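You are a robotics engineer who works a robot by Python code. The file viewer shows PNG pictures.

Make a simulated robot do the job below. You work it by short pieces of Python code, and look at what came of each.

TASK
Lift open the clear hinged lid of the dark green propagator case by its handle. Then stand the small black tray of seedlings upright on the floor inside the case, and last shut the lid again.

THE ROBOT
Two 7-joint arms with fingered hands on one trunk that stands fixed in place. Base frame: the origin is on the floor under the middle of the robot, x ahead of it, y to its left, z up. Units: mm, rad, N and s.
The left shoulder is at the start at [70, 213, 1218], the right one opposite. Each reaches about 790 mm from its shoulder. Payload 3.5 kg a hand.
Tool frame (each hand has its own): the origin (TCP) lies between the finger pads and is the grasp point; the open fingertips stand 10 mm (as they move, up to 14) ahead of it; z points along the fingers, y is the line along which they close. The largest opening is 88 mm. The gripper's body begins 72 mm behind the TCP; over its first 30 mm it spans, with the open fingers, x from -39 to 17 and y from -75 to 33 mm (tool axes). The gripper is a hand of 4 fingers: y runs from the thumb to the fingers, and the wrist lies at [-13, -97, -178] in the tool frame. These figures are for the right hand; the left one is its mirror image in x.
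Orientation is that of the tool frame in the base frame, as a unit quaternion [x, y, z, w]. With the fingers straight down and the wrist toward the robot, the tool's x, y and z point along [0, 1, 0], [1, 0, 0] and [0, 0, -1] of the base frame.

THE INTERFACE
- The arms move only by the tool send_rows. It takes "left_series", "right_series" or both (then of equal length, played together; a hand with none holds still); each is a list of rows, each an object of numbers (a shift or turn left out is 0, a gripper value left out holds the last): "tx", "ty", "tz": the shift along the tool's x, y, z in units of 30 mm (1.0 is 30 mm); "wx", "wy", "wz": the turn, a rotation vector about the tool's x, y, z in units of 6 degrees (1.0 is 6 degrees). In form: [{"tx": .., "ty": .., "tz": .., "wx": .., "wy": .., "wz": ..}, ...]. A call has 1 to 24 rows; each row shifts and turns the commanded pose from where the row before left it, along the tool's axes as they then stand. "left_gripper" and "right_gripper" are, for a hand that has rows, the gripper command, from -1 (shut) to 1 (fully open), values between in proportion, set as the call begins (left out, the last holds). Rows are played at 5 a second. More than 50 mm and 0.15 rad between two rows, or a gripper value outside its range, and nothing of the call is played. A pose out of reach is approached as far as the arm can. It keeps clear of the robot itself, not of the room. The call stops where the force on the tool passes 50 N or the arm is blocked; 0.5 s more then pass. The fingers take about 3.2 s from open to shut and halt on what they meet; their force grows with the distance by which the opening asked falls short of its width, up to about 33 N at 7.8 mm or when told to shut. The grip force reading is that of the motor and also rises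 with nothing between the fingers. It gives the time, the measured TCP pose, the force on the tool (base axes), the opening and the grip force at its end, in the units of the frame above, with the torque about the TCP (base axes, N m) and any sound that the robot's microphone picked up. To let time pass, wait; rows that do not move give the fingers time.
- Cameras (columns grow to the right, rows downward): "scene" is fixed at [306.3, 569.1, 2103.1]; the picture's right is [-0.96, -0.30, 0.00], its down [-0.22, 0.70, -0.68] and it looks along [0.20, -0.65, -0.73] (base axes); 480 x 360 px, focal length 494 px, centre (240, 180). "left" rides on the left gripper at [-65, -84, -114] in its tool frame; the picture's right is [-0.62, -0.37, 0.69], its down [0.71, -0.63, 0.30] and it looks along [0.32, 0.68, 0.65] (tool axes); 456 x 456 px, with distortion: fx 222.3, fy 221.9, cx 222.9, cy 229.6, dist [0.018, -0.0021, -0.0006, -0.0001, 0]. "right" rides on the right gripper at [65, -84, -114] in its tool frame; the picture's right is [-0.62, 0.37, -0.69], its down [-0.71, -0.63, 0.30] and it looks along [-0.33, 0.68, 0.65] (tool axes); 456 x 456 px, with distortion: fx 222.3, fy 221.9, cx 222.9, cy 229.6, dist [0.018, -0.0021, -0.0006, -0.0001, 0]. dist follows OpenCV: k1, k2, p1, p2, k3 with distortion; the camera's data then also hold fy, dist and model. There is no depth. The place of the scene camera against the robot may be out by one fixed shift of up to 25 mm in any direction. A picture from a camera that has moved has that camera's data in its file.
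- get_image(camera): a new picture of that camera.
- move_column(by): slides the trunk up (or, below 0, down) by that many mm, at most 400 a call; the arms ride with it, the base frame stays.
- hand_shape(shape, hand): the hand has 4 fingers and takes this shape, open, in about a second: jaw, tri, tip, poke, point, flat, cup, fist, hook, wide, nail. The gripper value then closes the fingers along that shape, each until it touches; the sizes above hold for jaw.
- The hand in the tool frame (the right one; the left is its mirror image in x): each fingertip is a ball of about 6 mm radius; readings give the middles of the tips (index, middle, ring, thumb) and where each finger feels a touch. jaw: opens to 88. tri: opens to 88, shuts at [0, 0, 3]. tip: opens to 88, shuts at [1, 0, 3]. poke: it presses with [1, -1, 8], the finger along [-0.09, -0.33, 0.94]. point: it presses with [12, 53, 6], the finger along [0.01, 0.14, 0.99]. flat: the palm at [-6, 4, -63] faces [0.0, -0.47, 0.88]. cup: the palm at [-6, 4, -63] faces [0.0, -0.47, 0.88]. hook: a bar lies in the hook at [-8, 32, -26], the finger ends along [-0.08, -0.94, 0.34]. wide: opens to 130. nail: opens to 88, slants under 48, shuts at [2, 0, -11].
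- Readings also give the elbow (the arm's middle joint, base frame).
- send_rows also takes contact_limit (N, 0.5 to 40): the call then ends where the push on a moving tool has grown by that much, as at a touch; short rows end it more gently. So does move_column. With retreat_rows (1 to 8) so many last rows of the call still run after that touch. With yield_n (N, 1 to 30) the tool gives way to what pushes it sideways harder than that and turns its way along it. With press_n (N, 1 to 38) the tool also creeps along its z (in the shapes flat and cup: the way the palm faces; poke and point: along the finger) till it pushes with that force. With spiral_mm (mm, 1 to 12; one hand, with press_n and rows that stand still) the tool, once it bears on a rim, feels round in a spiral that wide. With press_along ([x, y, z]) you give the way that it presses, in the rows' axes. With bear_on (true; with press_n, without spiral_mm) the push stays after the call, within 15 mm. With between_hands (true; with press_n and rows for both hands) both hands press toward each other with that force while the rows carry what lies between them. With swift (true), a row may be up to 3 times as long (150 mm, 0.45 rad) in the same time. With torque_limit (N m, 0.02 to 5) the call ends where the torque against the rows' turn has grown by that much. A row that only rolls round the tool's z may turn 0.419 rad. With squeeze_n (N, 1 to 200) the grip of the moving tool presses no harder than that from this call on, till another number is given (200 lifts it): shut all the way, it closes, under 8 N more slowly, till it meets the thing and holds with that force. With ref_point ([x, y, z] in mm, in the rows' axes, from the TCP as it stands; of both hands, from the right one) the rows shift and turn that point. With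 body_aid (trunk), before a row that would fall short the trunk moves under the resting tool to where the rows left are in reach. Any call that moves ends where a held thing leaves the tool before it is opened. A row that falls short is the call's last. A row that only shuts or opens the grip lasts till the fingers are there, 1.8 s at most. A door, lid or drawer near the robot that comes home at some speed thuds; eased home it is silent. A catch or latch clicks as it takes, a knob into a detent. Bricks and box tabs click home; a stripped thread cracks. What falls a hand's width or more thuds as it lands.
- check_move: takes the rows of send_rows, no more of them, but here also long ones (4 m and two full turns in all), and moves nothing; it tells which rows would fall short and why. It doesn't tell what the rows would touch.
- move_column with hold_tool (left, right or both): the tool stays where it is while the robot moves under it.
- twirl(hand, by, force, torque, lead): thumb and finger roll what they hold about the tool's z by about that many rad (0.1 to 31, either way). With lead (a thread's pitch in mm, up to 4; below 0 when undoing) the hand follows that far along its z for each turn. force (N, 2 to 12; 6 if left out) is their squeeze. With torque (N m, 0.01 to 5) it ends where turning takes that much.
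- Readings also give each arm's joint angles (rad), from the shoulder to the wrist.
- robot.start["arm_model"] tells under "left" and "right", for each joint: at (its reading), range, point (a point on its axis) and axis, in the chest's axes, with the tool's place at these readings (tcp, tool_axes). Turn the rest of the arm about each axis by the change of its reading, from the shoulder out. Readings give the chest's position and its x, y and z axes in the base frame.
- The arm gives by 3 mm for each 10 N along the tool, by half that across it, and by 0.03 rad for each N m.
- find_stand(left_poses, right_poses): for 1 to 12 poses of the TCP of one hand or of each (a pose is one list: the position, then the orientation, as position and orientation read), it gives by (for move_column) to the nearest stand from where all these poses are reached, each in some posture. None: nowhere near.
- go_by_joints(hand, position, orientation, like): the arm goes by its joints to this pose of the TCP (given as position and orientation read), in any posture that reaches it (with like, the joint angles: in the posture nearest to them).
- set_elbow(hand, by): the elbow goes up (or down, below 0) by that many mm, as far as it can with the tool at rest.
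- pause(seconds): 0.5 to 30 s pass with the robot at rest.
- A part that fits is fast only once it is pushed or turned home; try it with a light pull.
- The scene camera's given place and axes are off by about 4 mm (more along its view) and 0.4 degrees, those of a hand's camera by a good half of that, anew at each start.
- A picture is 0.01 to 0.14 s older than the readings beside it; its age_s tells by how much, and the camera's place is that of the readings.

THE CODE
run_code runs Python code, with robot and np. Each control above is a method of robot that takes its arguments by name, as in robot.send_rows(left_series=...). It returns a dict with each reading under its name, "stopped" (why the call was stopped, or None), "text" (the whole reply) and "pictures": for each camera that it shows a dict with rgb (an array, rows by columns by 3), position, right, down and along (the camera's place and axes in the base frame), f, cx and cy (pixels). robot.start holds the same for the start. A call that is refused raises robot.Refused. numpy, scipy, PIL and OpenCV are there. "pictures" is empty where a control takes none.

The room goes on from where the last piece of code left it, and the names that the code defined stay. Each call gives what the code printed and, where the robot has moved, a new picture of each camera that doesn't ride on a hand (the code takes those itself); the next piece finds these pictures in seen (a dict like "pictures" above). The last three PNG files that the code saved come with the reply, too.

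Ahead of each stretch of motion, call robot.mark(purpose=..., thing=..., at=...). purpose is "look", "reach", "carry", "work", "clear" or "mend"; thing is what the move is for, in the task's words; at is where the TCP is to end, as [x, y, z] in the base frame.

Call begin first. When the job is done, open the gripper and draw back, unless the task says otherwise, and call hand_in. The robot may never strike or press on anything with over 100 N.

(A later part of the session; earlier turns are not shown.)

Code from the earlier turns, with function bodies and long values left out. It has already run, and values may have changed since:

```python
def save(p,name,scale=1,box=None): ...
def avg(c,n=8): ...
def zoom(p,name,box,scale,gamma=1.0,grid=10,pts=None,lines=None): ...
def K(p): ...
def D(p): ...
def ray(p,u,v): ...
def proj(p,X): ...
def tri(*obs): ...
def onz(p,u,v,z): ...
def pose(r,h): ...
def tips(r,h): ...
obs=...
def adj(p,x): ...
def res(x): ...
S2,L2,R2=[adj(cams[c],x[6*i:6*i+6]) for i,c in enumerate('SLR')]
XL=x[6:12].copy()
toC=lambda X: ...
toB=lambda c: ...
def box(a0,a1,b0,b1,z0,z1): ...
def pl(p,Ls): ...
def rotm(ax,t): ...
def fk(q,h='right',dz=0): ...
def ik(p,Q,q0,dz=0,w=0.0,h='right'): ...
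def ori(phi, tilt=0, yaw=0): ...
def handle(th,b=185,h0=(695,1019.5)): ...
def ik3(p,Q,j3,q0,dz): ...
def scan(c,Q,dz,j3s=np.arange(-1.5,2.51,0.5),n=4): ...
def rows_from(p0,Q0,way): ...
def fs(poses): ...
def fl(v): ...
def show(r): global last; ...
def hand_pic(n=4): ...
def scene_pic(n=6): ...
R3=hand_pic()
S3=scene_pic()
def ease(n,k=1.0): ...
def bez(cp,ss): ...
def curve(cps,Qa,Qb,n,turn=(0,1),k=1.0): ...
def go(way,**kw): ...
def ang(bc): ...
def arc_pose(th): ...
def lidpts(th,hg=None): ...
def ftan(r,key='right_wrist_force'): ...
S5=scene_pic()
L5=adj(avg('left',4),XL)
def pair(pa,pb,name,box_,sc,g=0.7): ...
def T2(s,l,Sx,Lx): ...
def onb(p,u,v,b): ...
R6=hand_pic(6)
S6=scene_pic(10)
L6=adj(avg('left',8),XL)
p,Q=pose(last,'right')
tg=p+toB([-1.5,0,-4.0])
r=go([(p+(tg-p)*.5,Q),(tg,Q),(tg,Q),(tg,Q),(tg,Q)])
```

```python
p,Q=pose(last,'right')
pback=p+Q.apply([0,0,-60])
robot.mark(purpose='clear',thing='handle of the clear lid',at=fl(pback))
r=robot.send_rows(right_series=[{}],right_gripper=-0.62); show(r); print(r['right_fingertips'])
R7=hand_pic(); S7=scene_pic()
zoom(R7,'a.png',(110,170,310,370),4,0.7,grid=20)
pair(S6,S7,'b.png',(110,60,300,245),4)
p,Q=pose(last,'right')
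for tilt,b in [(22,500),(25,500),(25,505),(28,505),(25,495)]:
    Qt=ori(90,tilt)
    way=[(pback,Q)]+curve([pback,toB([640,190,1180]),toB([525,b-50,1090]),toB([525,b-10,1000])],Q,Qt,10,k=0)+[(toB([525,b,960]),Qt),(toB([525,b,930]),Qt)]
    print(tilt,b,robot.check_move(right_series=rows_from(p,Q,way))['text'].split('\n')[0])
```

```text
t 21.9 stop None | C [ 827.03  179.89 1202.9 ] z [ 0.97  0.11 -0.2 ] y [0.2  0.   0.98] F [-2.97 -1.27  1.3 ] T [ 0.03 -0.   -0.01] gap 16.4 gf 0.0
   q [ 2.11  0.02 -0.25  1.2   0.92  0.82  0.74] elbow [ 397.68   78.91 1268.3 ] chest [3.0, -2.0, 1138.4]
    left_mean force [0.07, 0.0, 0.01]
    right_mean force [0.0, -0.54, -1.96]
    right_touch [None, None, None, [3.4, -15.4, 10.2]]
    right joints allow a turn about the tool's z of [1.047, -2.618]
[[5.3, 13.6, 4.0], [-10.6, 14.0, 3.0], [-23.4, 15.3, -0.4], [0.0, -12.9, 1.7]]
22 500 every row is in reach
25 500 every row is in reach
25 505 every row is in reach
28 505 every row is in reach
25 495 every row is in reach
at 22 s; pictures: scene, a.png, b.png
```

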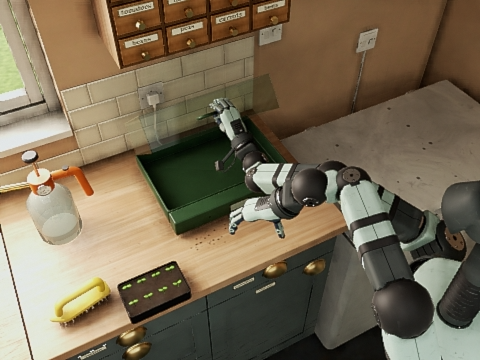

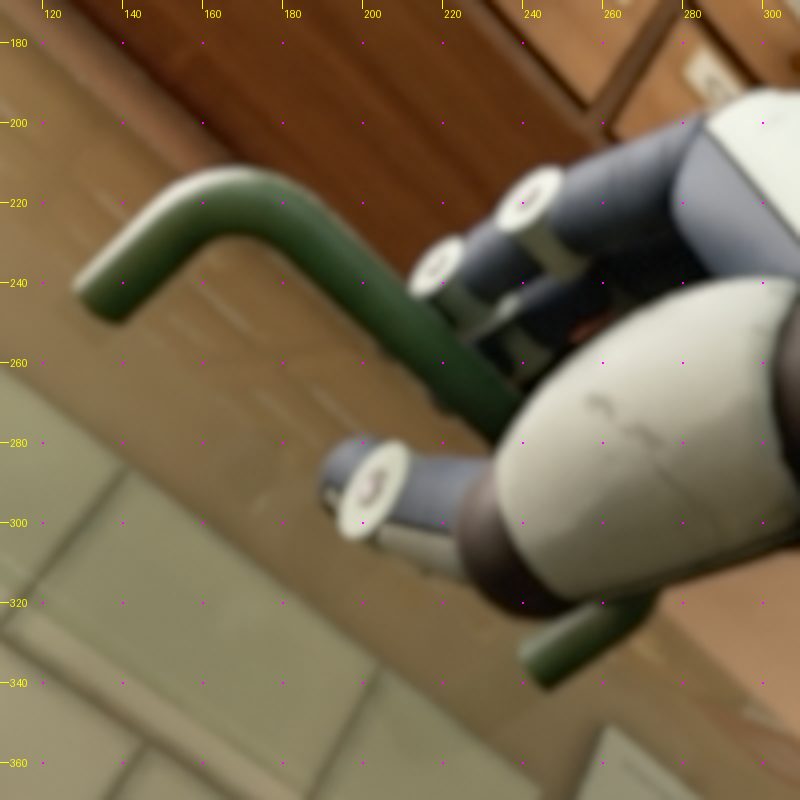

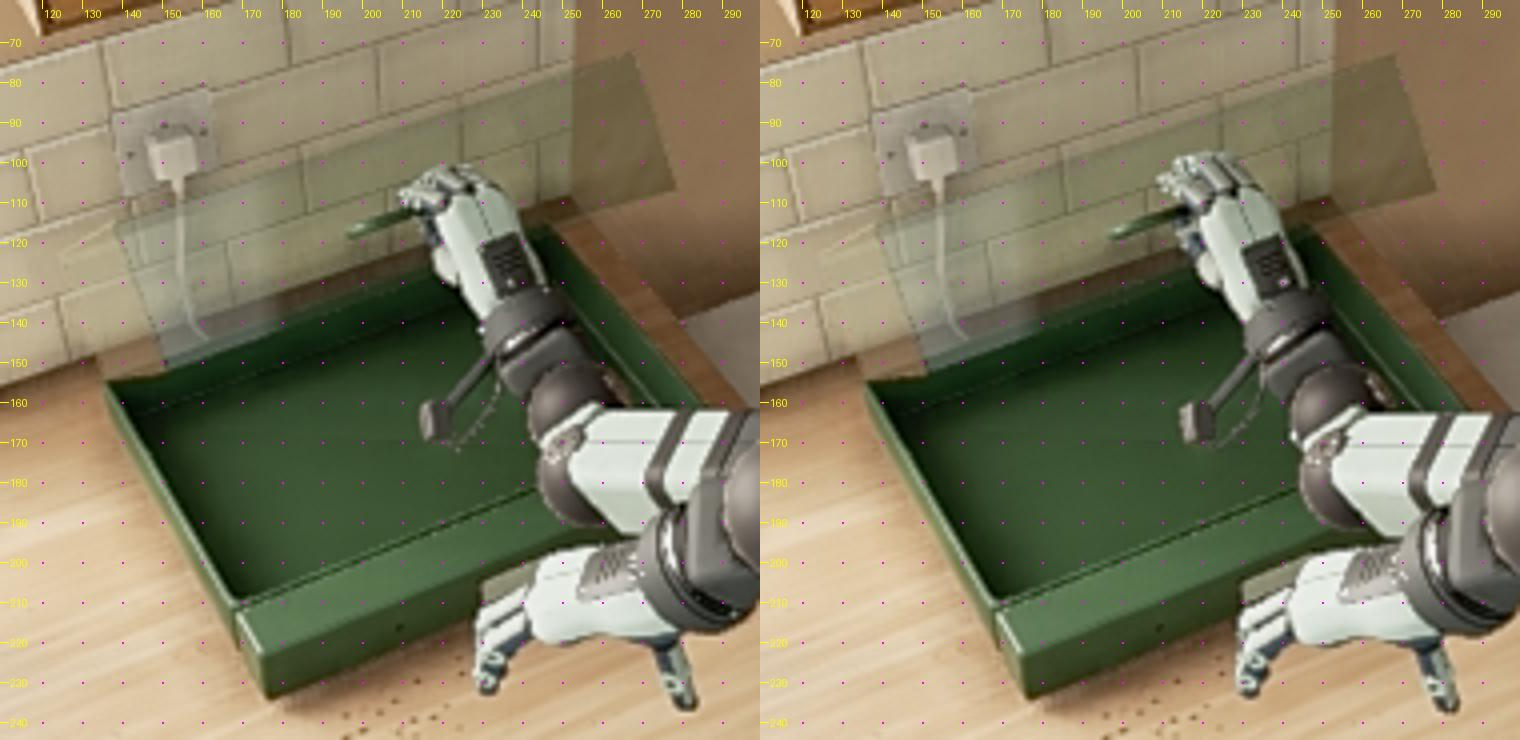

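```python
p,Q=pose(last,'right')
r=go([(p+Q.apply([0,0,-3.5]),Q),(p+Q.apply([0,0,-8]),Q)]+[(p+Q.apply([0,0,-8]),Q)]*2)
R8=hand_pic(); S8=scene_pic()
print('roots',onb(R7,132.5,244.5,229),onb(R7,243.5,336.5,129))
zoom(R8,'a.png',(100,170,300,370),4,0.7,grid=20,pts=list(proj(R8,toB([onb(R7,132.5,244.5,229),onb(R7,243.5,336.5,129)]))))
p,Q=pose(last,'right')
Qt=ori(90,22)
def simpath(way,q=None,dz=-81):
    q=np.array(last['right_joint angles']) if q is None else q
    tl_=np.vstack([tips(last,'left')])
    for pp,qq in way:
        q,e=ik(pp,qq,q,dz,.5); _,_,pts=fk(q,dz=dz)
        seg=np.vstack([np.linspace(pts[3],pts[4],8),pts[5:],pp+qq.apply([65,-84,-114])])
        print(toC(pp).round(),q,round(e,1),'wrist',toC(pts[5]).round(),'dL',np.linalg.norm(seg[:,None]-tl_[None],axis=2).min().round())
ptray0=toB([525,492,1005])
way=curve([p,p+Q.apply([0,0,-150]),toB([680,200,1020]),toB([600,330,1005]),ptray0],Q,Qt,24,turn=(.1,.95),k=0.8)
simpath(way)
print(max(np.linalg.norm([r_['wx'],r_['wy'],r_['wz']])*6*np.pi/180 for r_ in rows_from(p,Q,way)))
print(robot.check_move(right_series=rows_from(p,Q,way))['text'])
for tilt,b in [(22,505),(20,505),(18,500),(22,512),(15,495)]:
    print(tilt,b,robot.check_move(right_series=rows_from(p,Q,way[1::2]+[(toB([525,b,960]),ori(90,tilt)),(toB([525,b,930]),ori(90,tilt))]))['text'].split('\n')[0])
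```

```text
t 23.1 stop None | C [ 816.14  180.03 1200.8 ] z [ 0.97  0.1  -0.2 ] y [0.2  0.   0.98] F [ 0.28  0.   -0.1 ] T [0.01 0.02 0.03] gap 15.7 gf 0.0
   q [ 2.13  0.01 -0.23  1.25  0.96  0.84  0.77] elbow [ 396.9   77.  1274.8] chest [4.0, -1.2, 1137.4]
    left_mean force [0.32, -0.41, 0.19]
    right_mean force [0.16, 0.05, -0.07]
    right joints allow a turn about the tool's z of [1.047, -2.618]
roots [ 856.13  229.   1191.86] [ 834.08  129.   1185.78]
[ 810.  179. 1202.] [ 2.14  0.01 -0.21  1.27  0.99  0.84  0.78] 0.0 wrist [ 619.  148. 1142.] dL 187.0
[ 799.  178. 1203.] [ 2.16 -0.   -0.19  1.32  1.03  0.86  0.82] 0.0 wrist [ 608.  147. 1143.] dL 183.0
[ 785.  177. 1203.] [ 2.19 -0.02 -0.17  1.39  1.1   0.88  0.87] 0.0 wrist [ 594.  146. 1143.] dL 178.0
[ 767.  177. 1200.] [ 2.21 -0.03 -0.13  1.46  1.2   0.89  0.94] 0.0 wrist [ 576.  146. 1140.] dL 171.0
[ 748.  178. 1193.] [ 2.26 -0.05 -0.09  1.56  1.24  0.87  0.99] 0.0 wrist [ 554.  146. 1142.] dL 163.0
[ 729.  181. 1180.] [ 2.3  -0.06 -0.03  1.66  1.26  0.83  1.02] 0.0 wrist [ 533.  148. 1142.] dL 154.0
[ 712.  187. 1162.] [ 2.33 -0.07  0.02  1.73  1.26  0.79  1.04] 0.0 wrist [ 513.  152. 1139.] dL 144.0
[ 696.  196. 1142.] [ 2.35 -0.08  0.07  1.77  1.25  0.74  1.05] 0.0 wrist [ 497.  159. 1135.] dL 136.0
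[ 682.  208. 1120.] [ 2.35 -0.09  0.13  1.8   1.22  0.69  1.04] 0.0 wrist [ 483.  169. 1129.] dL 128.0
[ 668.  224. 1098.] [ 2.35 -0.09  0.18  1.8   1.19  0.63  1.02] 0.0 wrist [ 472.  181. 1125.] dL 119.0
[ 655.  242. 1078.] [ 2.34 -0.09  0.24  1.78  1.14  0.57  0.98] 0.0 wrist [ 462.  197. 1122.] dL 110.0
[ 642.  263. 1059.] [ 2.33 -0.09  0.29  1.74  1.1   0.5   0.94] 0.0 wrist [ 455.  215. 1120.] dL 100.0
[ 629.  287. 1044.] [ 2.32 -0.09  0.34  1.68  1.05  0.42  0.9 ] 0.0 wrist [ 449.  234. 1121.] dL 90.0
[ 615.  311. 1031.] [ 2.3  -0.09  0.38  1.61  1.    0.33  0.85] 0.0 wrist [ 444.  255. 1124.] dL 80.0
[ 602.  337. 1022.] [ 2.27 -0.1   0.42  1.53  0.97  0.24  0.81] 0.0 wrist [ 440.  277. 1129.] dL 70.0
[ 589.  361. 1016.] [ 2.24 -0.11  0.46  1.43  0.93  0.15  0.77] 0.0 wrist [ 438.  298. 1135.] dL 62.0
[ 577.  385. 1011.] [ 2.21 -0.13  0.49  1.33  0.9   0.05  0.73] 0.0 wrist [ 437.  319. 1142.] dL 56.0
[ 565.  408. 1008.] [ 2.17 -0.15  0.51  1.21  0.88 -0.04  0.69] 0.0 wrist [ 436.  338. 1148.] dL 49.0
[ 555.  429. 1007.] [ 2.13 -0.18  0.52  1.09  0.86 -0.14  0.66] 0.0 wrist [ 437.  356. 1154.] dL 44.0
[ 546.  447. 1006.] [ 2.09 -0.21  0.52  0.97  0.85 -0.24  0.63] 0.0 wrist [ 438.  372. 1160.] dL 43.0
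[ 538.  463. 1005.] [ 2.04 -0.25  0.5   0.84  0.83 -0.34  0.61] 0.0 wrist [ 439.  386. 1164.] dL 42.0
[ 532.  476. 1005.] [ 2.   -0.3   0.46  0.72  0.83 -0.41  0.6 ] 0.0 wrist [ 435.  398. 1165.] dL 43.0
[ 528.  486. 1005.] [ 1.95 -0.35  0.41  0.62  0.82 -0.48  0.6 ] 0.0 wrist [ 431.  408. 1165.] dL 49.0
[ 525.  492. 1005.] [ 1.91 -0.37  0.42  0.53  0.86 -0.5   0.55] 1.0 wrist [ 428.  412. 1165.] dL 57.0
0.09559012542602344
every row is in reach
right fingertips at the last pose, as now bent (base frame): [[734.0, -30.0, 1004.0], [724.0, -40.0, 999.0], [716.0, -50.0, 997.0], [710.0, -13.0, 1003.0]]
22 505 every row is in reach
20 505 every row is in reach
18 500 every row is in reach
22 512 every row is in reach
15 495 every row is in reach
at 23 s; pictures: scene, a.png
```

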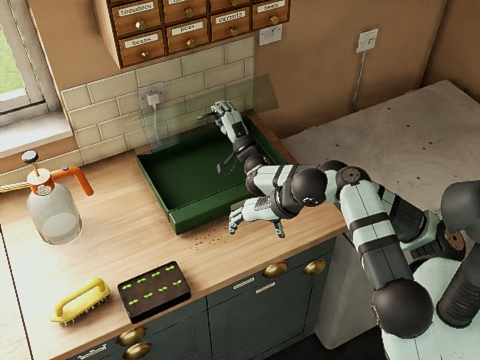

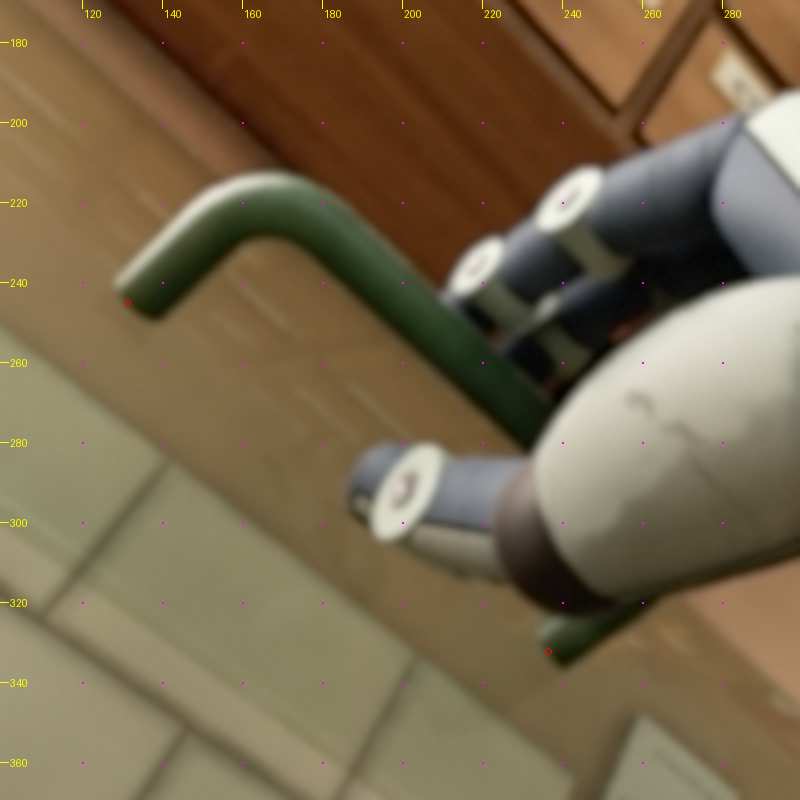

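```python
BAR_OPEN=np.array([813.5,180,1205.5])
pl_,Ql_=pose(last,'left')
wl=[(pl_+np.array([-15,130,0])*s,Ql_) for s in np.r_[ease(14),np.ones(10)]]
Qt=ori(90,20); ptray0=toB([525,494,1003])
way=curve([p,p+Q.apply([0,8,-150]),toB([680,200,1020]),toB([600,330,1005]),ptray0],Q,Qt,24,turn=(.1,.95),k=0.8)
chk=robot.check_move(right_series=rows_from(p,Q,way),left_series=rows_from(pl_,Ql_,wl))['text']; print(chk)
assert chk.startswith('every row')
robot.mark(purpose='reach',thing='small black tray of seedlings',at=fl(ptray0))
r=go(way,left_series=rows_from(pl_,Ql_,wl),right_gripper=1)
if r['stopped'] is None:
    r=robot.hand_shape(shape='wide',hand='right'); show(r); print(r['right_fingertips'])
R9=hand_pic(); S9=scene_pic(); L9=adj(avg('left',4),XL)
TB=toB(np.vstack(box(470,579.5,428,598,912,949)[:2]))
zoom(R9,'a.png',(60,130,360,430),3.6,0.7,grid=20,pts=list(proj(R9,TB)))
zoom(S9,'b.png',(90,180,290,340),5,0.7,grid=20,pts=list(proj(S9,TB))+list(proj(S9,tips(last,'right'))))
zoom(L9,'c.png',(150,0,456,306),3.6,0.7,grid=20,pts=list(proj(L9,TB))+list(proj(L9,tips(last,'right'))))
```

```text
every row is in reach
left fingertips at the last pose, as now bent (base frame): [[499.0, 76.0, 1255.0], [500.0, 90.0, 1254.0], [500.0, 104.0, 1257.0], [400.0, 81.0, 1256.0]]
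right fingertips at the last pose, as now bent (base frame): [[736.0, -29.0, 1002.0], [725.0, -39.0, 998.0], [717.0, -49.0, 996.0], [712.0, -12.0, 1001.0]]
t 30.6 stop None | C [ 526.09  494.97 1003.  ] z [-0.    0.34 -0.94] y [ 1.   -0.01 -0.  ] F [-1.2   0.07  0.2 ] T [-0.01 -0.01 -0.02] gap 88.1 gf 0.0
   q [ 1.29 -0.18  2.55  0.76 -0.07  1.48 -1.81] elbow [ 350.16  146.94 1083.1 ] chest [3.7, 0.6, 1139.5]
    left joints allow a turn about the tool's z of [2.443, -0.698]
    right joints allow a turn about the tool's z of [0.175, 0.0]
t 31.5 stop None | C [ 526.09  495.12 1003.  ] z [-0.    0.34 -0.94] y [ 1.   -0.01 -0.  ] F [-0.57  0.71 -0.4 ] T [0.01 0.01 0.01] gap 128.2 gf 0.2
   q [ 1.29 -0.18  2.55  0.76 -0.07  1.48 -1.81] elbow [ 350.16  146.94 1083.1 ] chest [3.7, 0.7, 1139.5]
[[4.9, 69.4, -11.2], [-9.0, 70.1, -10.3], [-23.8, 68.8, -12.1], [-2.0, -70.2, -12.4]]
at 32 s; pictures: scene, a.png, b.png, c.png
```

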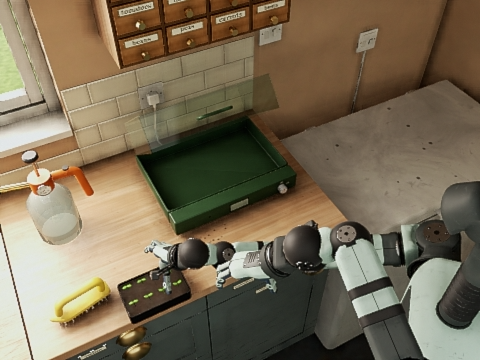

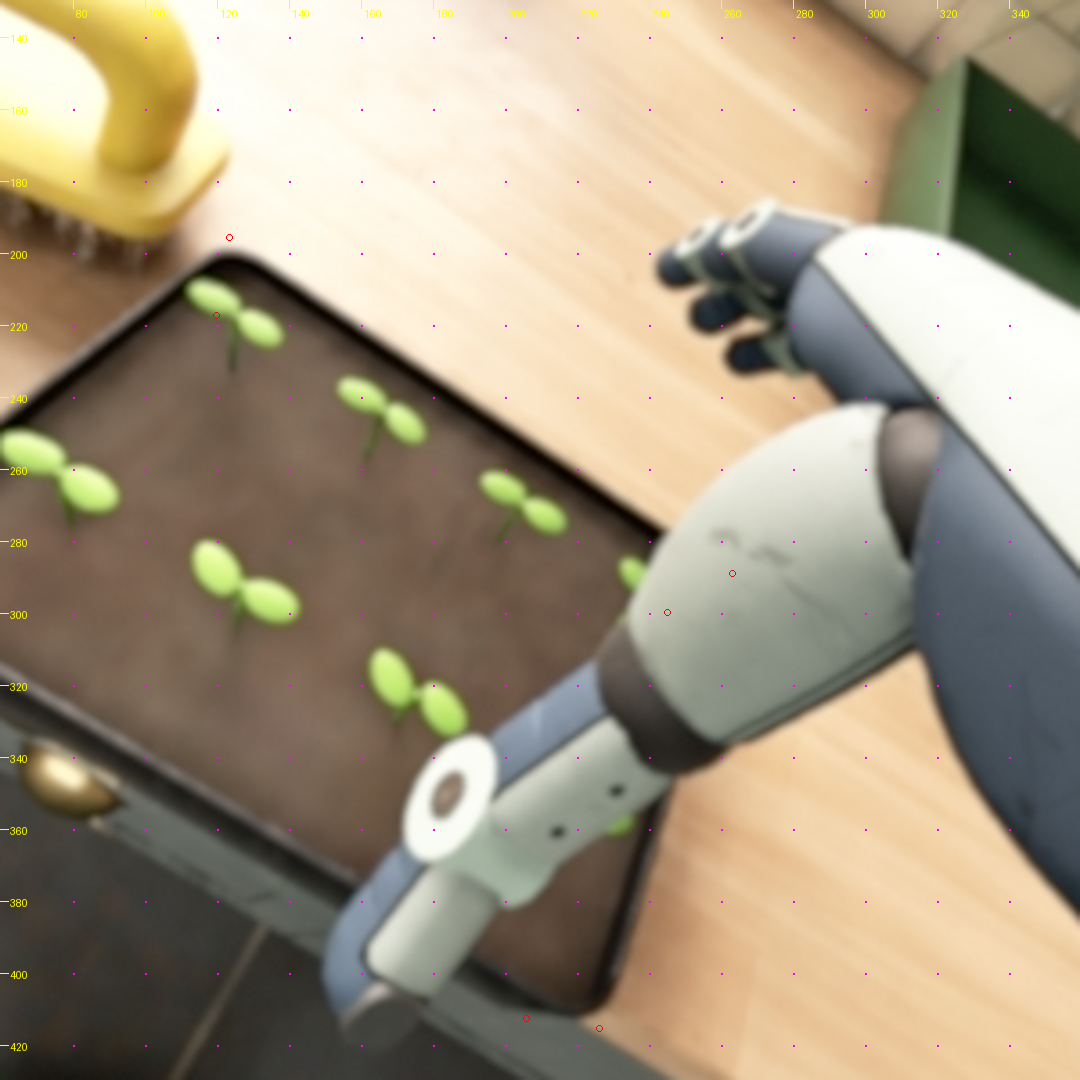

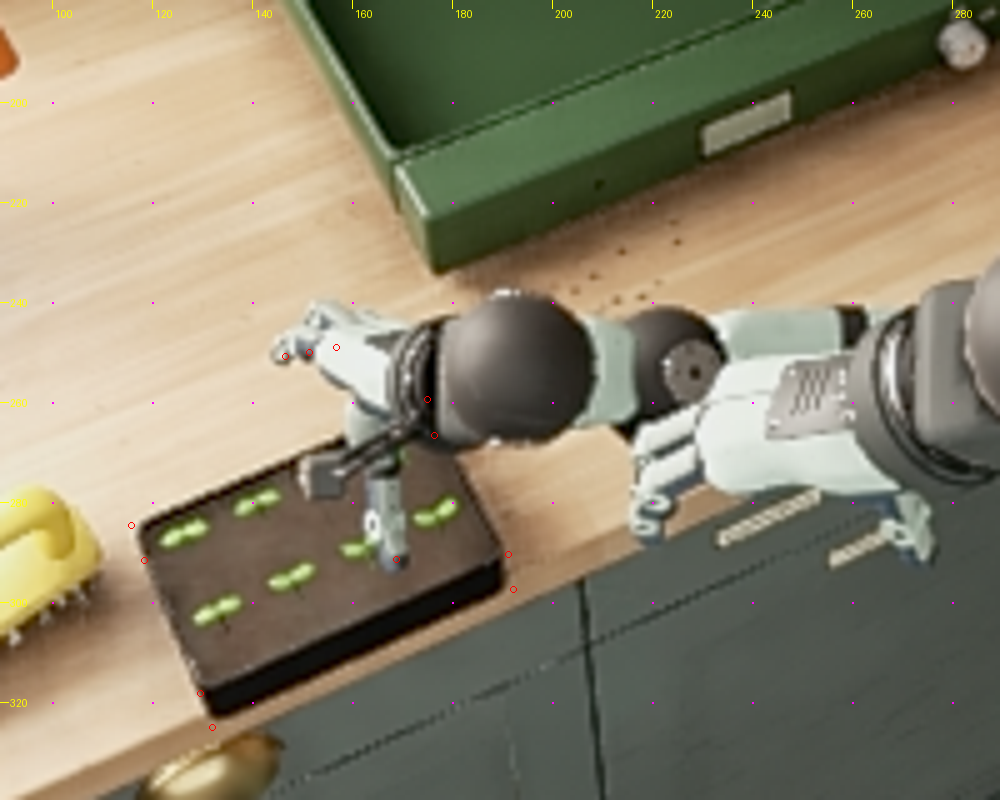

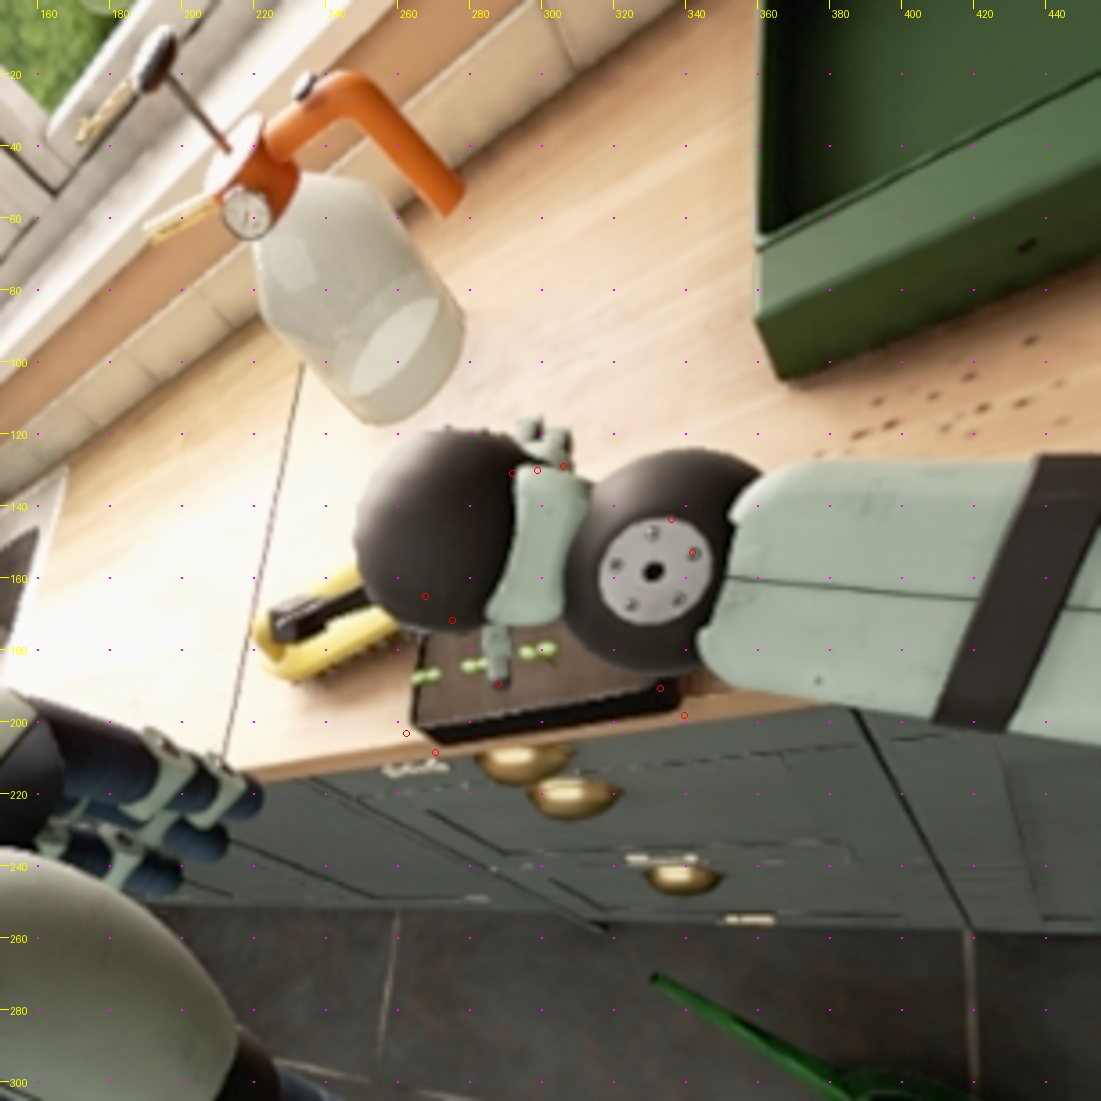

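```python
for n,uv in dict(s4=(125.5,216),s3=(165.5,243),s2=(205,269),s8=(76.5,260),s7=(127,292),s6=(175.5,322)).items():
    X,e=tri((R9,*uv),(S2,*obs[n]['S']),(L2,*obs[n]['L']),(R2,*obs[n]['R'])); print(n,toC(X),e,toC(onz(R9,*uv,966.3)))
for uv in [(140,207.5),(190,242),(240,275.5),(65,317),(120,353),(155,374),(80,231.5),(240,372),(232,398)]:
    print(uv,toC(onz(R9,*uv,949)))
for uv in [(124,233),(161.5,256.5),(198,280.5),(79.5,275.5),(125,305),(169.5,331)]: print('stem',onb(R9,*uv,[575.7,535.5,495.2][[124,161.5,198,79.5,125,169.5].index(uv[0])%3]))
zoom(S9,'a.png',(120,60,310,245),6,0.7)
p,Q=pose(last,'right')
for tilt,b in [(20,512),(18,510),(15,505),(15,512),(12,500)]:
    Qx=ori(90,tilt)
    w=[(toB([526,b,960]),Qx),(toB([526,b,925]),Qx),(toB([526,b-5,970]),Qx),(toB([600,400,1000]),Qx),(toB([720,280,1000]),Qx),(toB([820,200,1000]),Qx),(toB([825,200,930]),Qx)]
    print(tilt,b,robot.check_move(right_series=rows_from(p,Q,w))['text'].split('\n')[0])
```

```text
s4 [550.53 575.76 966.92] [array([ 0.1, -1. ]), array([0.1, 0.1]), array([0. , 0.1]), array([-0.1,  0.1])] [550.1  575.37 966.3 ]
s3 [550.63 535.57 966.27] [array([ 0.2, -1.2]), array([0.1, 0.1]), array([0. , 0.1]), array([-0.2,  0.1])] [549.54 535.05 966.3 ]
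s2 [550.65 494.74 966.32] [array([-0.1, -1.3]), array([0.2, 0. ]), array([0. , 0.1]), array([-0.1,  0. ])] [549.6  494.07 966.3 ]
s8 [500.48 575.42 966.04] [array([ 1. , -1.7]), array([0. , 0.1]), array([0.1, 0.3]), array([-0.1, -0.1])] [499.12 574.88 966.3 ]
s7 [500.22 534.98 966.77] [array([ 0.8, -2.3]), array([0.2, 0.1]), array([0.1, 0.3]), array([-0.2, -0.1])] [498.77 534.45 966.3 ]
s6 [500.36 494.76 966.34] [array([ 0.2, -2.3]), array([ 0.3, -0. ]), array([0. , 0.2]), array([-0.3, -0.1])] [498.99 494.05 966.3 ]
(140, 207.5) [578.58 578.27 949.  ]
(190, 242) [577.41 518.46 949.  ]
(240, 275.5) [577.33 456.55 949.  ]
(65, 317) [470.72 557.61 949.  ]
(120, 353) [469.15 514.36 949.  ]
(155, 374) [469.14 486.58 949.  ]
(80, 231.5) [525.14 596.48 949.  ]
(240, 372) [498.88 426.75 949.  ]
(232, 398) [480.86 427.17 949.  ]
stem [554.48 575.7  932.99]
stem [569.02 535.5  908.45]
stem [533.59 495.2  971.5 ]
stem [501.53 575.7  932.61]
stem [510.73 535.5  897.06]
stem [490.64 495.2  970.43]
20 512 every row is in reach
18 510 every row is in reach
15 505 every row is in reach
15 512 right hand would fall short: row 1, 2 (row 1: joint 3 at its end (1 is at the shoulder); short by 7.0 mm and 0.017 rad; another posture of the arm reaches the last pose; with body_aid the robot looks for a place from which the rows are in reach)
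12 500 right hand would fall short: row 1, 2, 7 (row 1: joint 3 at its end (1 is at the shoulder); short by 4.0 mm and 0.017 rad; another posture of the arm reaches the last pose; with body_aid the robot looks for a place from which the rows are in reach)
at 32 s; pictures: scene, a.png
```

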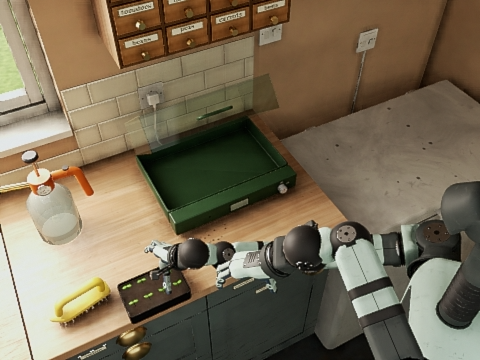

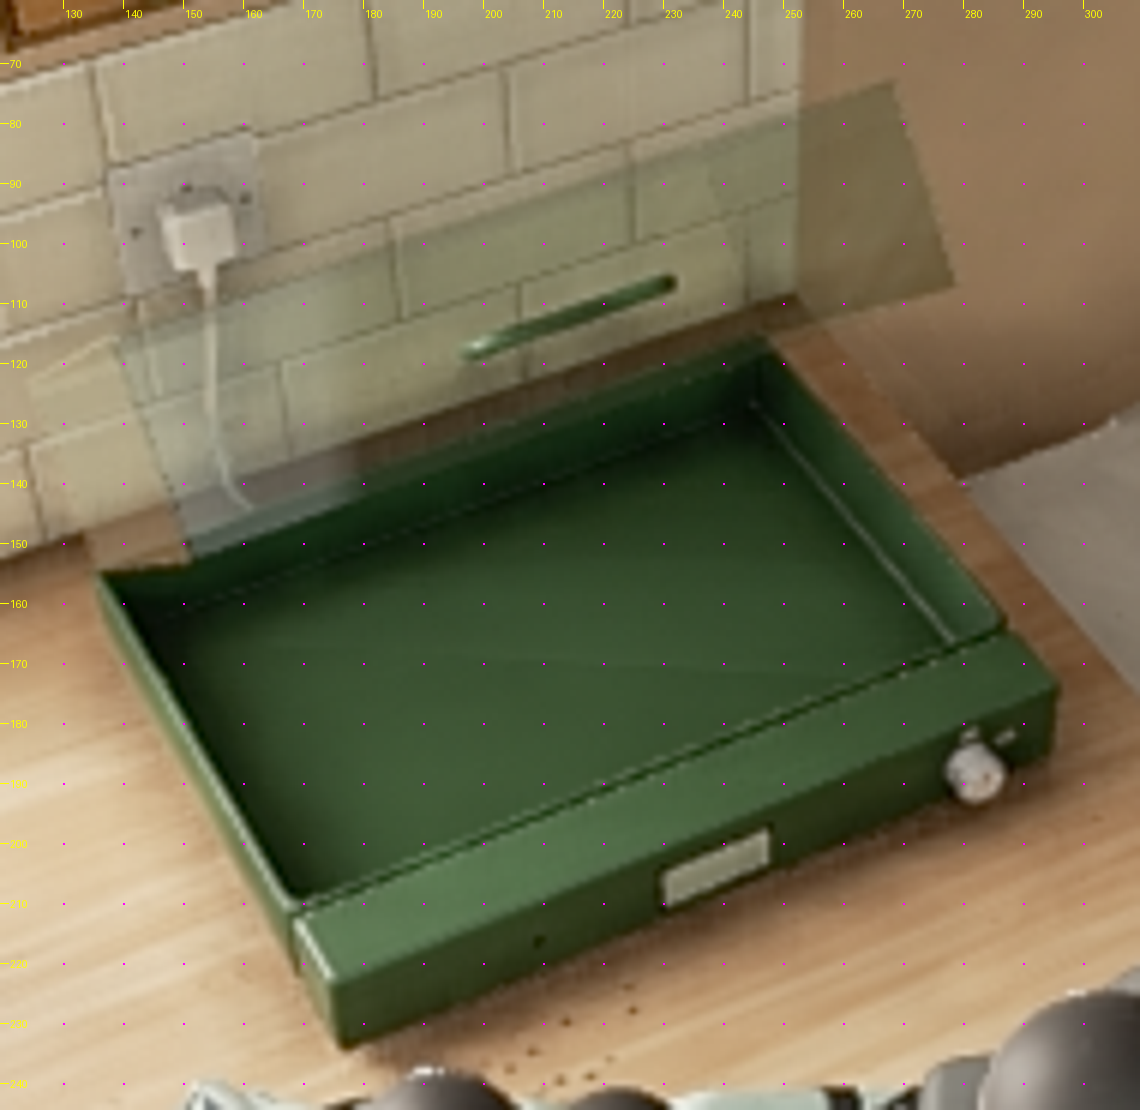

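```python
Qt=ori(90,17); ptray=toB([524.5,509,932.5])
p,Q=pose(last,'right')
way=curve([p,toB([524.5,508,985]),toB([524.5,509,965]),ptray],Q,Qt,11,turn=(0,.5))
print(robot.check_move(right_series=rows_from(p,Q,way))['text'])
robot.mark(purpose='reach',thing='small black tray of seedlings',at=fl(ptray))
r=go(way,contact_limit=6)
print(toC(tips(r,'right')))
R10=hand_pic(); S10=scene_pic(); L10=adj(avg('left',4),XL)
zoom(R10,'a.png',(60,100,360,440),3.3,0.7,grid=20)
zoom(S10,'b.png',(105,230,225,335),8,0.6,grid=20,pts=list(proj(S10,tips(last,'right'))))
zoom(L10,'c.png',(230,120,380,240),7,0.6,grid=20,pts=list(proj(L10,tips(last,'right'))))
```

```text
every row is in reach
right fingertips at the last pose, as now bent (base frame): [[780.0, -60.0, 946.0], [772.0, -70.0, 941.0], [761.0, -78.0, 938.0], [677.0, 33.0, 944.0]]
t 35.4 stop None | C [525.03 508.48 935.3 ] z [-0.    0.3  -0.95] y [ 1.  0. -0.] F [0.71 0.14 3.7 ] T [0.01 0.16 0.02] gap 129.9 gf 0.1
   q [ 1.32 -0.28  2.51  0.41 -0.04  1.25 -1.74] elbow [ 324.   163.2 1094.5] chest [3.3, 0.8, 1139.5]
    right_touch [None, None, None, [-1.0, -55.7, -16.2]]
    right joints allow a turn about the tool's z of [0.0, -1.396]
[[595.05 509.55 947.98]
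 [595.49 496.43 943.35]
 [595.34 482.86 941.52]
 [454.37 505.13 949.68]]
at 35 s; pictures: scene, a.png, b.png, c.png
```

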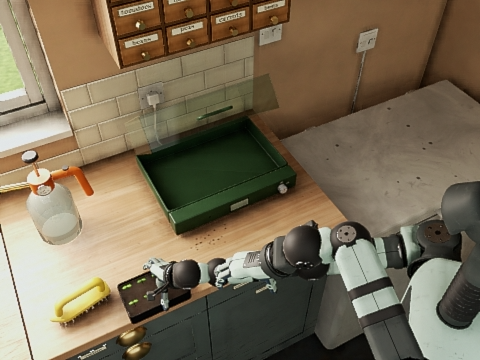

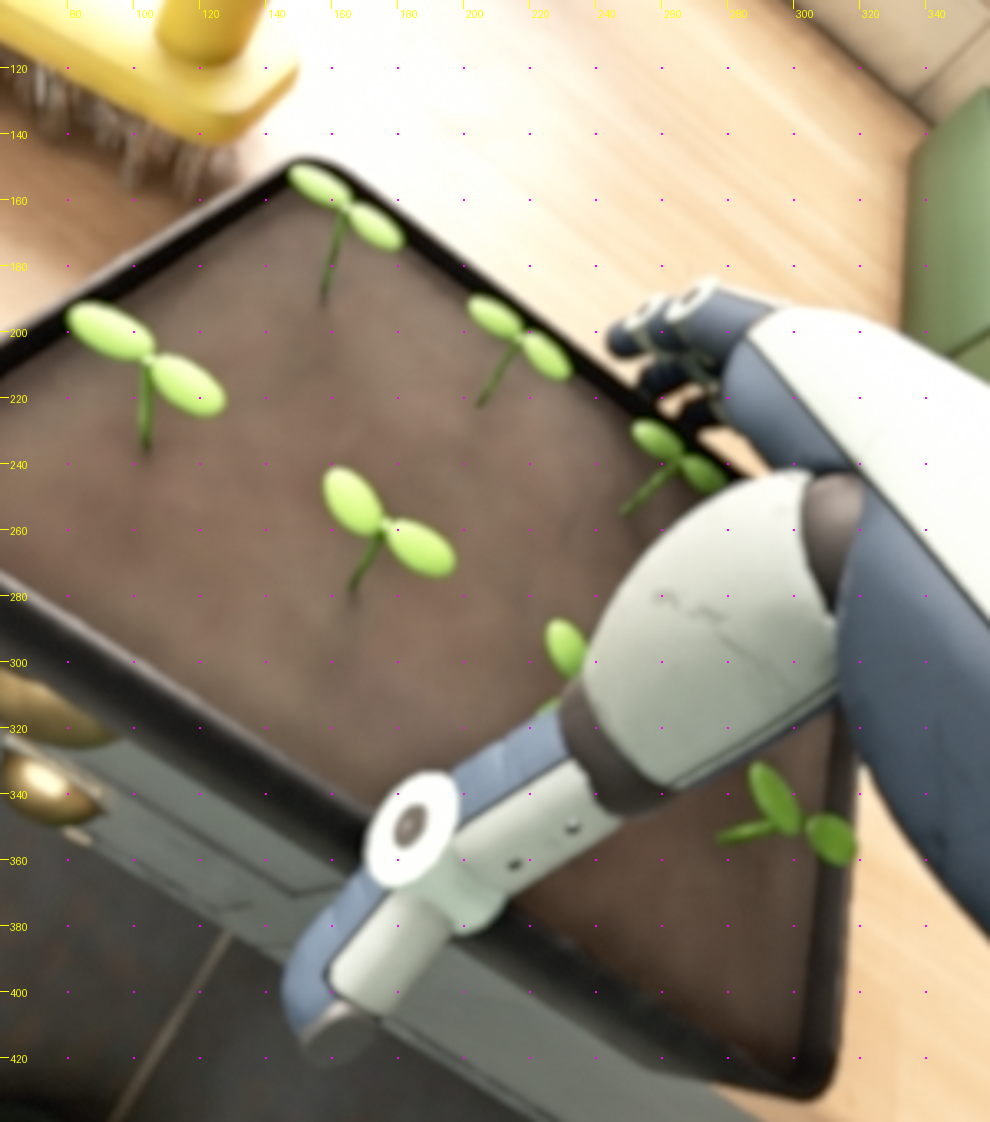

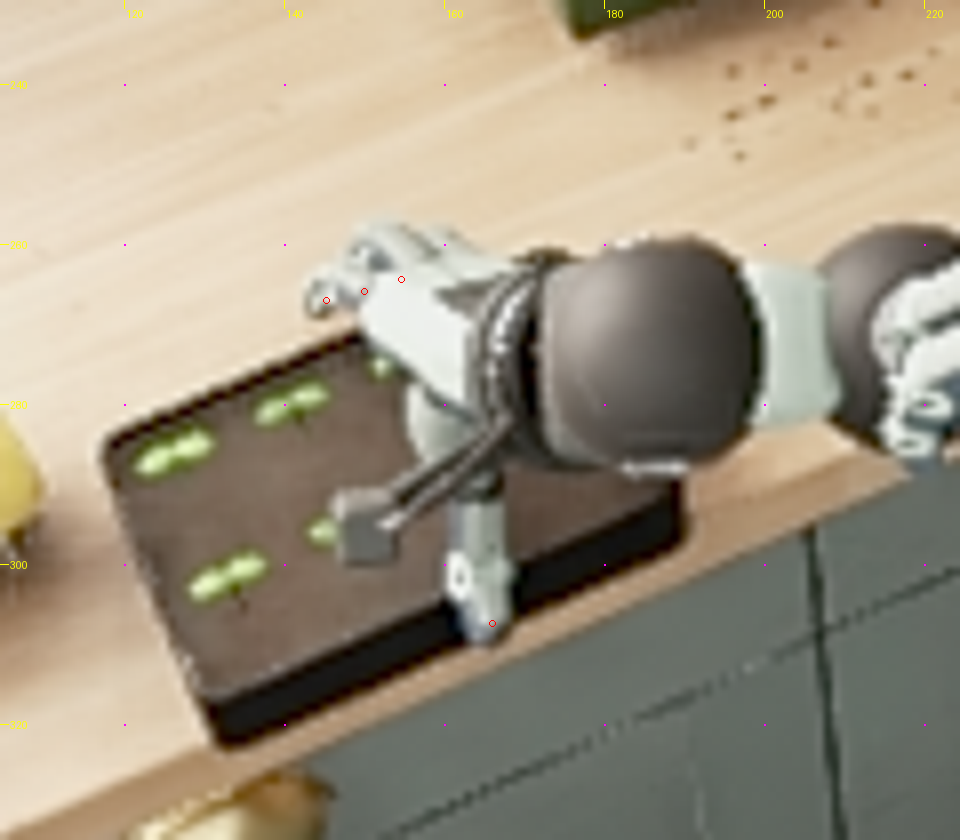

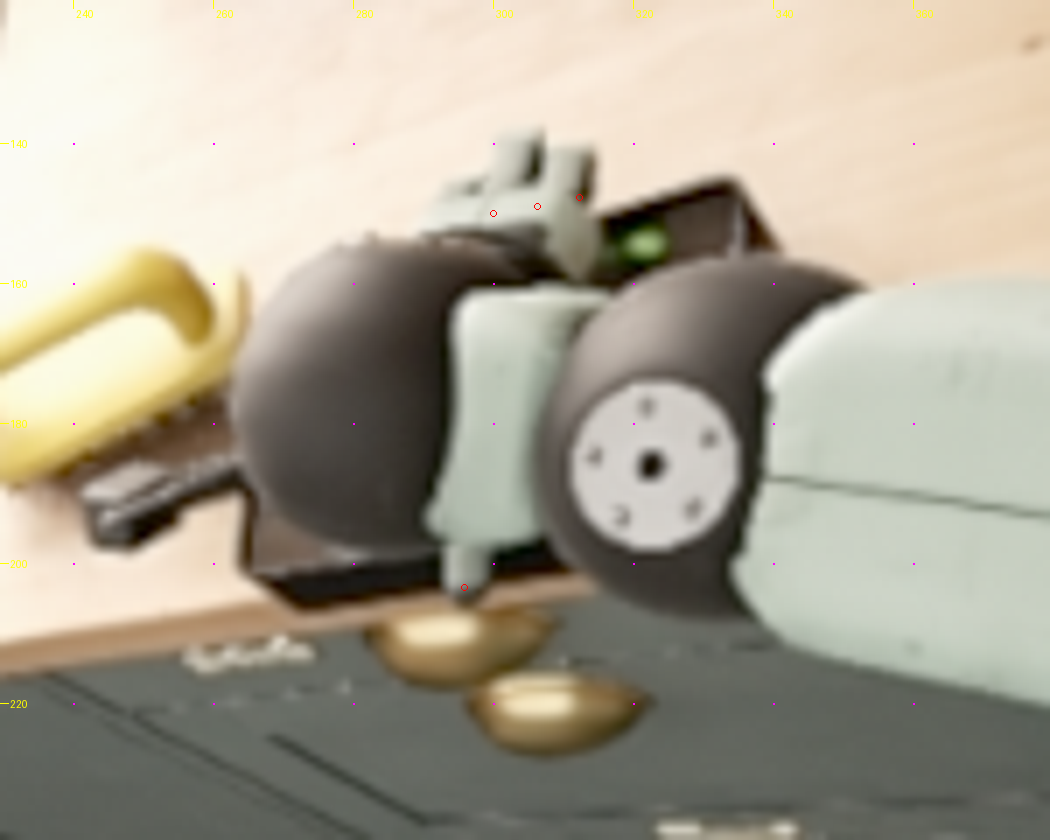

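```python
def toolcam(pic,p,Q):
    q=dict(pic); q['position']=Q.inv().apply(pic['position']-p)
    for k in ['right','down','along']: q[k]=Q.inv().apply(pic[k])
    return q
TC=toolcam(R10,*pose(last,'right')); print(TC['position'])
def onx(u,v,x):
    o,d=ray(TC,u,v); return o+d*(x-o[0])/d[0]
print(last['right_fingertips'])
for n,uv in dict(jaw88=(183,326),wide=(184,349),jaw27=(198,299),shut=(211,273)).items(): print(n,[onx(*uv,x) for x in (4,6,8)])
for n,uv in dict(jaw88=(232,312),wide=(240,330),jaw27=(232,308)).items(): print('mcp',n,[onx(*uv,x) for x in (-3,0,3)])
for n,uv in dict(dip=(260,193),pip=(270,189),dip88=(232,215),pip88=(248,210)).items(): print(n,[onx(*uv,x) for x in (10,12)])
ft=np.array(last['right_fingertips'])
zoom(R10,'a.png',(120,260,300,440),6,0.5,grid=20,pts=list(proj(TC,ft))+list(proj(TC,[[-1,-55.7,-16.2]])))
zoom(R10,'b.png',(210,160,330,280),8,0.5,grid=20,pts=list(proj(TC,ft)))
for uv in [(62,273),(110,305),(165,341),(170,153),(235,208),(280,241)]: print(toC(onz(R10,*uv,950)))
```

```text
[  63.57  -82.83 -111.25]
[[4.6, 70.0, -12.0], [-9.3, 70.4, -11.5], [-22.8, 70.2, -13.8], [1.3, -70.7, -14.5]]
jaw88 [array([  4.  , -43.04,  -7.77]), array([  6.  , -44.37, -11.25]), array([  8.  , -45.71, -14.72])]
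wide [array([  4.  , -54.34, -18.13]), array([  6.  , -55.3 , -21.25]), array([  8.  , -56.25, -24.38])]
jaw27 [array([  4.  , -26.81,  -8.54]), array([  6.  , -28.69, -11.98]), array([  8.  , -30.57, -15.43])]
shut [array([ 4.  , -7.56, -7.84]), array([  6.  , -10.09, -11.31]), array([  8.  , -12.62, -14.78])]
mcp jaw88 [array([ -3.  , -32.06, -31.49]), array([  0.  , -34.35, -35.08]), array([  3.  , -36.64, -38.68])]
mcp wide [array([ -3.  , -41.49, -40.66]), array([  0.  , -43.36, -43.84]), array([  3.  , -45.22, -47.02])]
mcp jaw27 [array([ -3.  , -29.73, -30.4 ]), array([  0.  , -32.13, -34.05]), array([  3.  , -34.52, -37.69])]
dip [array([ 10.  ,  64.21, -27.63]), array([ 12.  ,  58.72, -30.75])]
pip [array([ 10.  ,  61.96, -37.53]), array([ 12.  ,  56.56, -40.28])]
dip88 [array([10.  , 48.66, -4.75]), array([12.  , 43.75, -8.73])]
pip88 [array([ 10.  ,  43.85, -23.13]), array([ 12.  ,  39.12, -26.42])]
[470.93 568.51 950.  ]
[470.48 544.43 950.  ]
[470.28 515.24 950.  ]
[579.16 582.69 950.  ]
[574.09 518.7  950.  ]
[575.25 473.82 950.  ]
at 35 s; pictures: a.png, b.png
```

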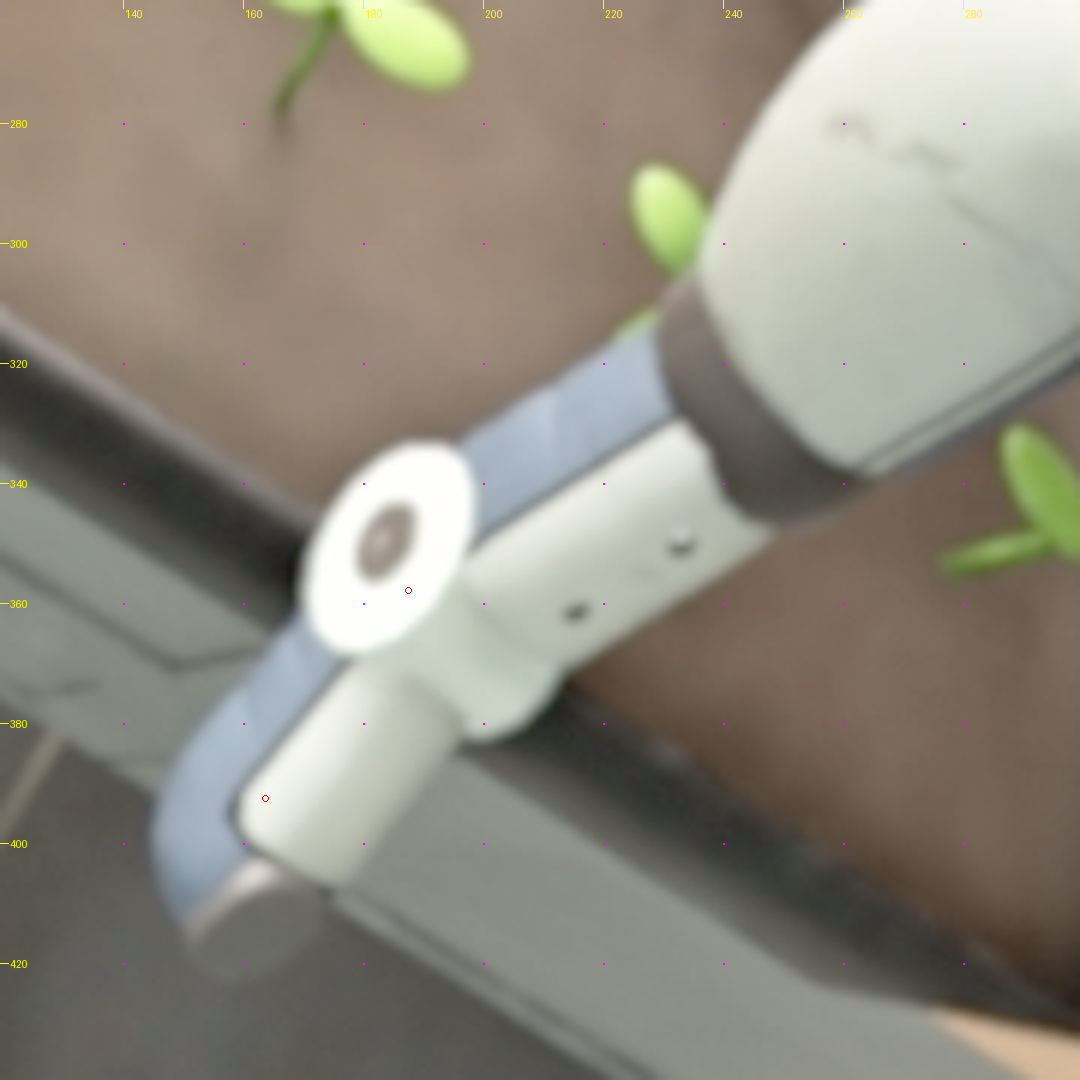

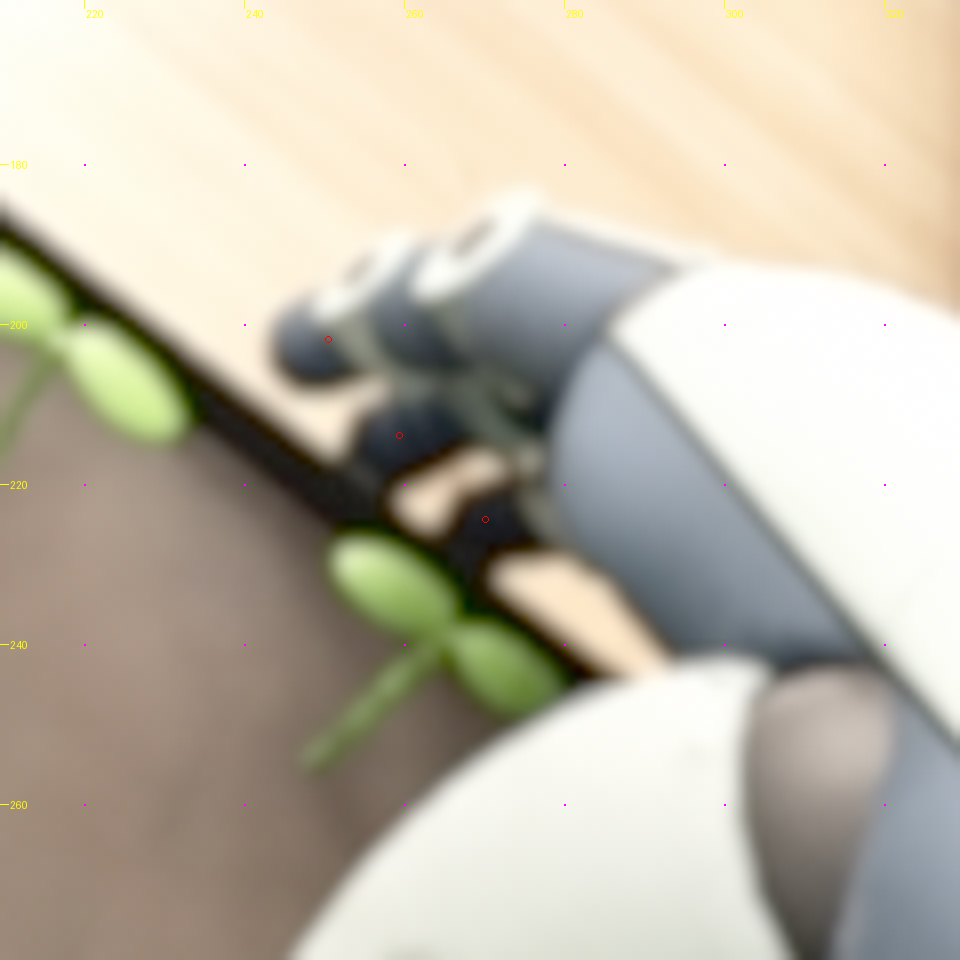

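```python
Qt=ori(96,20)
ftw=np.array([[4.6,70,-12],[-9.3,70.4,-11.5],[-22.8,70.2,-13.8]])
off=toC(Qt.apply(ftw)); print(off)
a_t=586.0-off[:,0].min()
rim=toC(Qt.apply([0,-46,-2.5])); z_t=950-rim[2]
ptray=toB([a_t,508,z_t]); print(toC(ptray),toC(ptray)+off)
p,Q=pose(last,'right')
way=curve([p,p+toB([-2,0,6]),ptray+[0,0,2]],Q,Qt,5)
print(robot.check_move(right_series=rows_from(p,Q,way+[(ptray+toB([0,-8,45]),Qt),(toB([600,400,1012]),Qt),(toB([720,280,1012]),Qt),(toB([810,180,1012]),Qt),(toB([815,180,940]),Qt)]))['text'])
robot.mark(purpose='reach',thing='small black tray of seedlings',at=fl(ptray))
r=go(way); print(toC(tips(r,'right')))
R10=hand_pic()
zoom(R10,'a.png',(60,100,360,440),3.3,0.6,grid=20)
```

```text
[[ 70.96   0.22   5.46]
 [ 70.81 -12.67   0.23]
 [ 70.36 -26.14  -2.2 ]]
[515.64 508.   942.86] [[586.6  508.22 948.32]
 [586.46 495.33 943.08]
 [586.   481.86 940.66]]
right hand would fall short: row 9 (row 9: joint 3, 4 at its end (1 is at the shoulder); short by 4.0 mm and 0.0 rad; another posture of the arm reaches the last pose; with body_aid the robot looks for a place from which the rows are in reach)
right fingertips at the last pose, as now bent (base frame): [[754.0, -499.0, 947.0], [745.0, -509.0, 942.0], [735.0, -518.0, 940.0], [651.0, -403.0, 962.0]]
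t 37.0 stop None | C [516.82 506.78 941.8 ] z [-0.09  0.34 -0.94] y [ 1.  -0.  -0.1] F [0.57 0.   0.  ] T [-0.01  0.01  0.02] gap 130.0 gf 0.0
   q [ 1.35 -0.22  2.56  0.46  0.31  1.28 -1.42] elbow [ 345.78  154.57 1099.4 ] chest [3.6, 1.1, 1138.6]
    right joints allow a turn about the tool's z of [0.0, -1.396]
[[587.75 507.07 947.71]
 [587.64 494.15 942.56]
 [587.2  480.66 940.21]
 [446.81 502.22 960.4 ]]
at 37 s; pictures: scene, a.png
```

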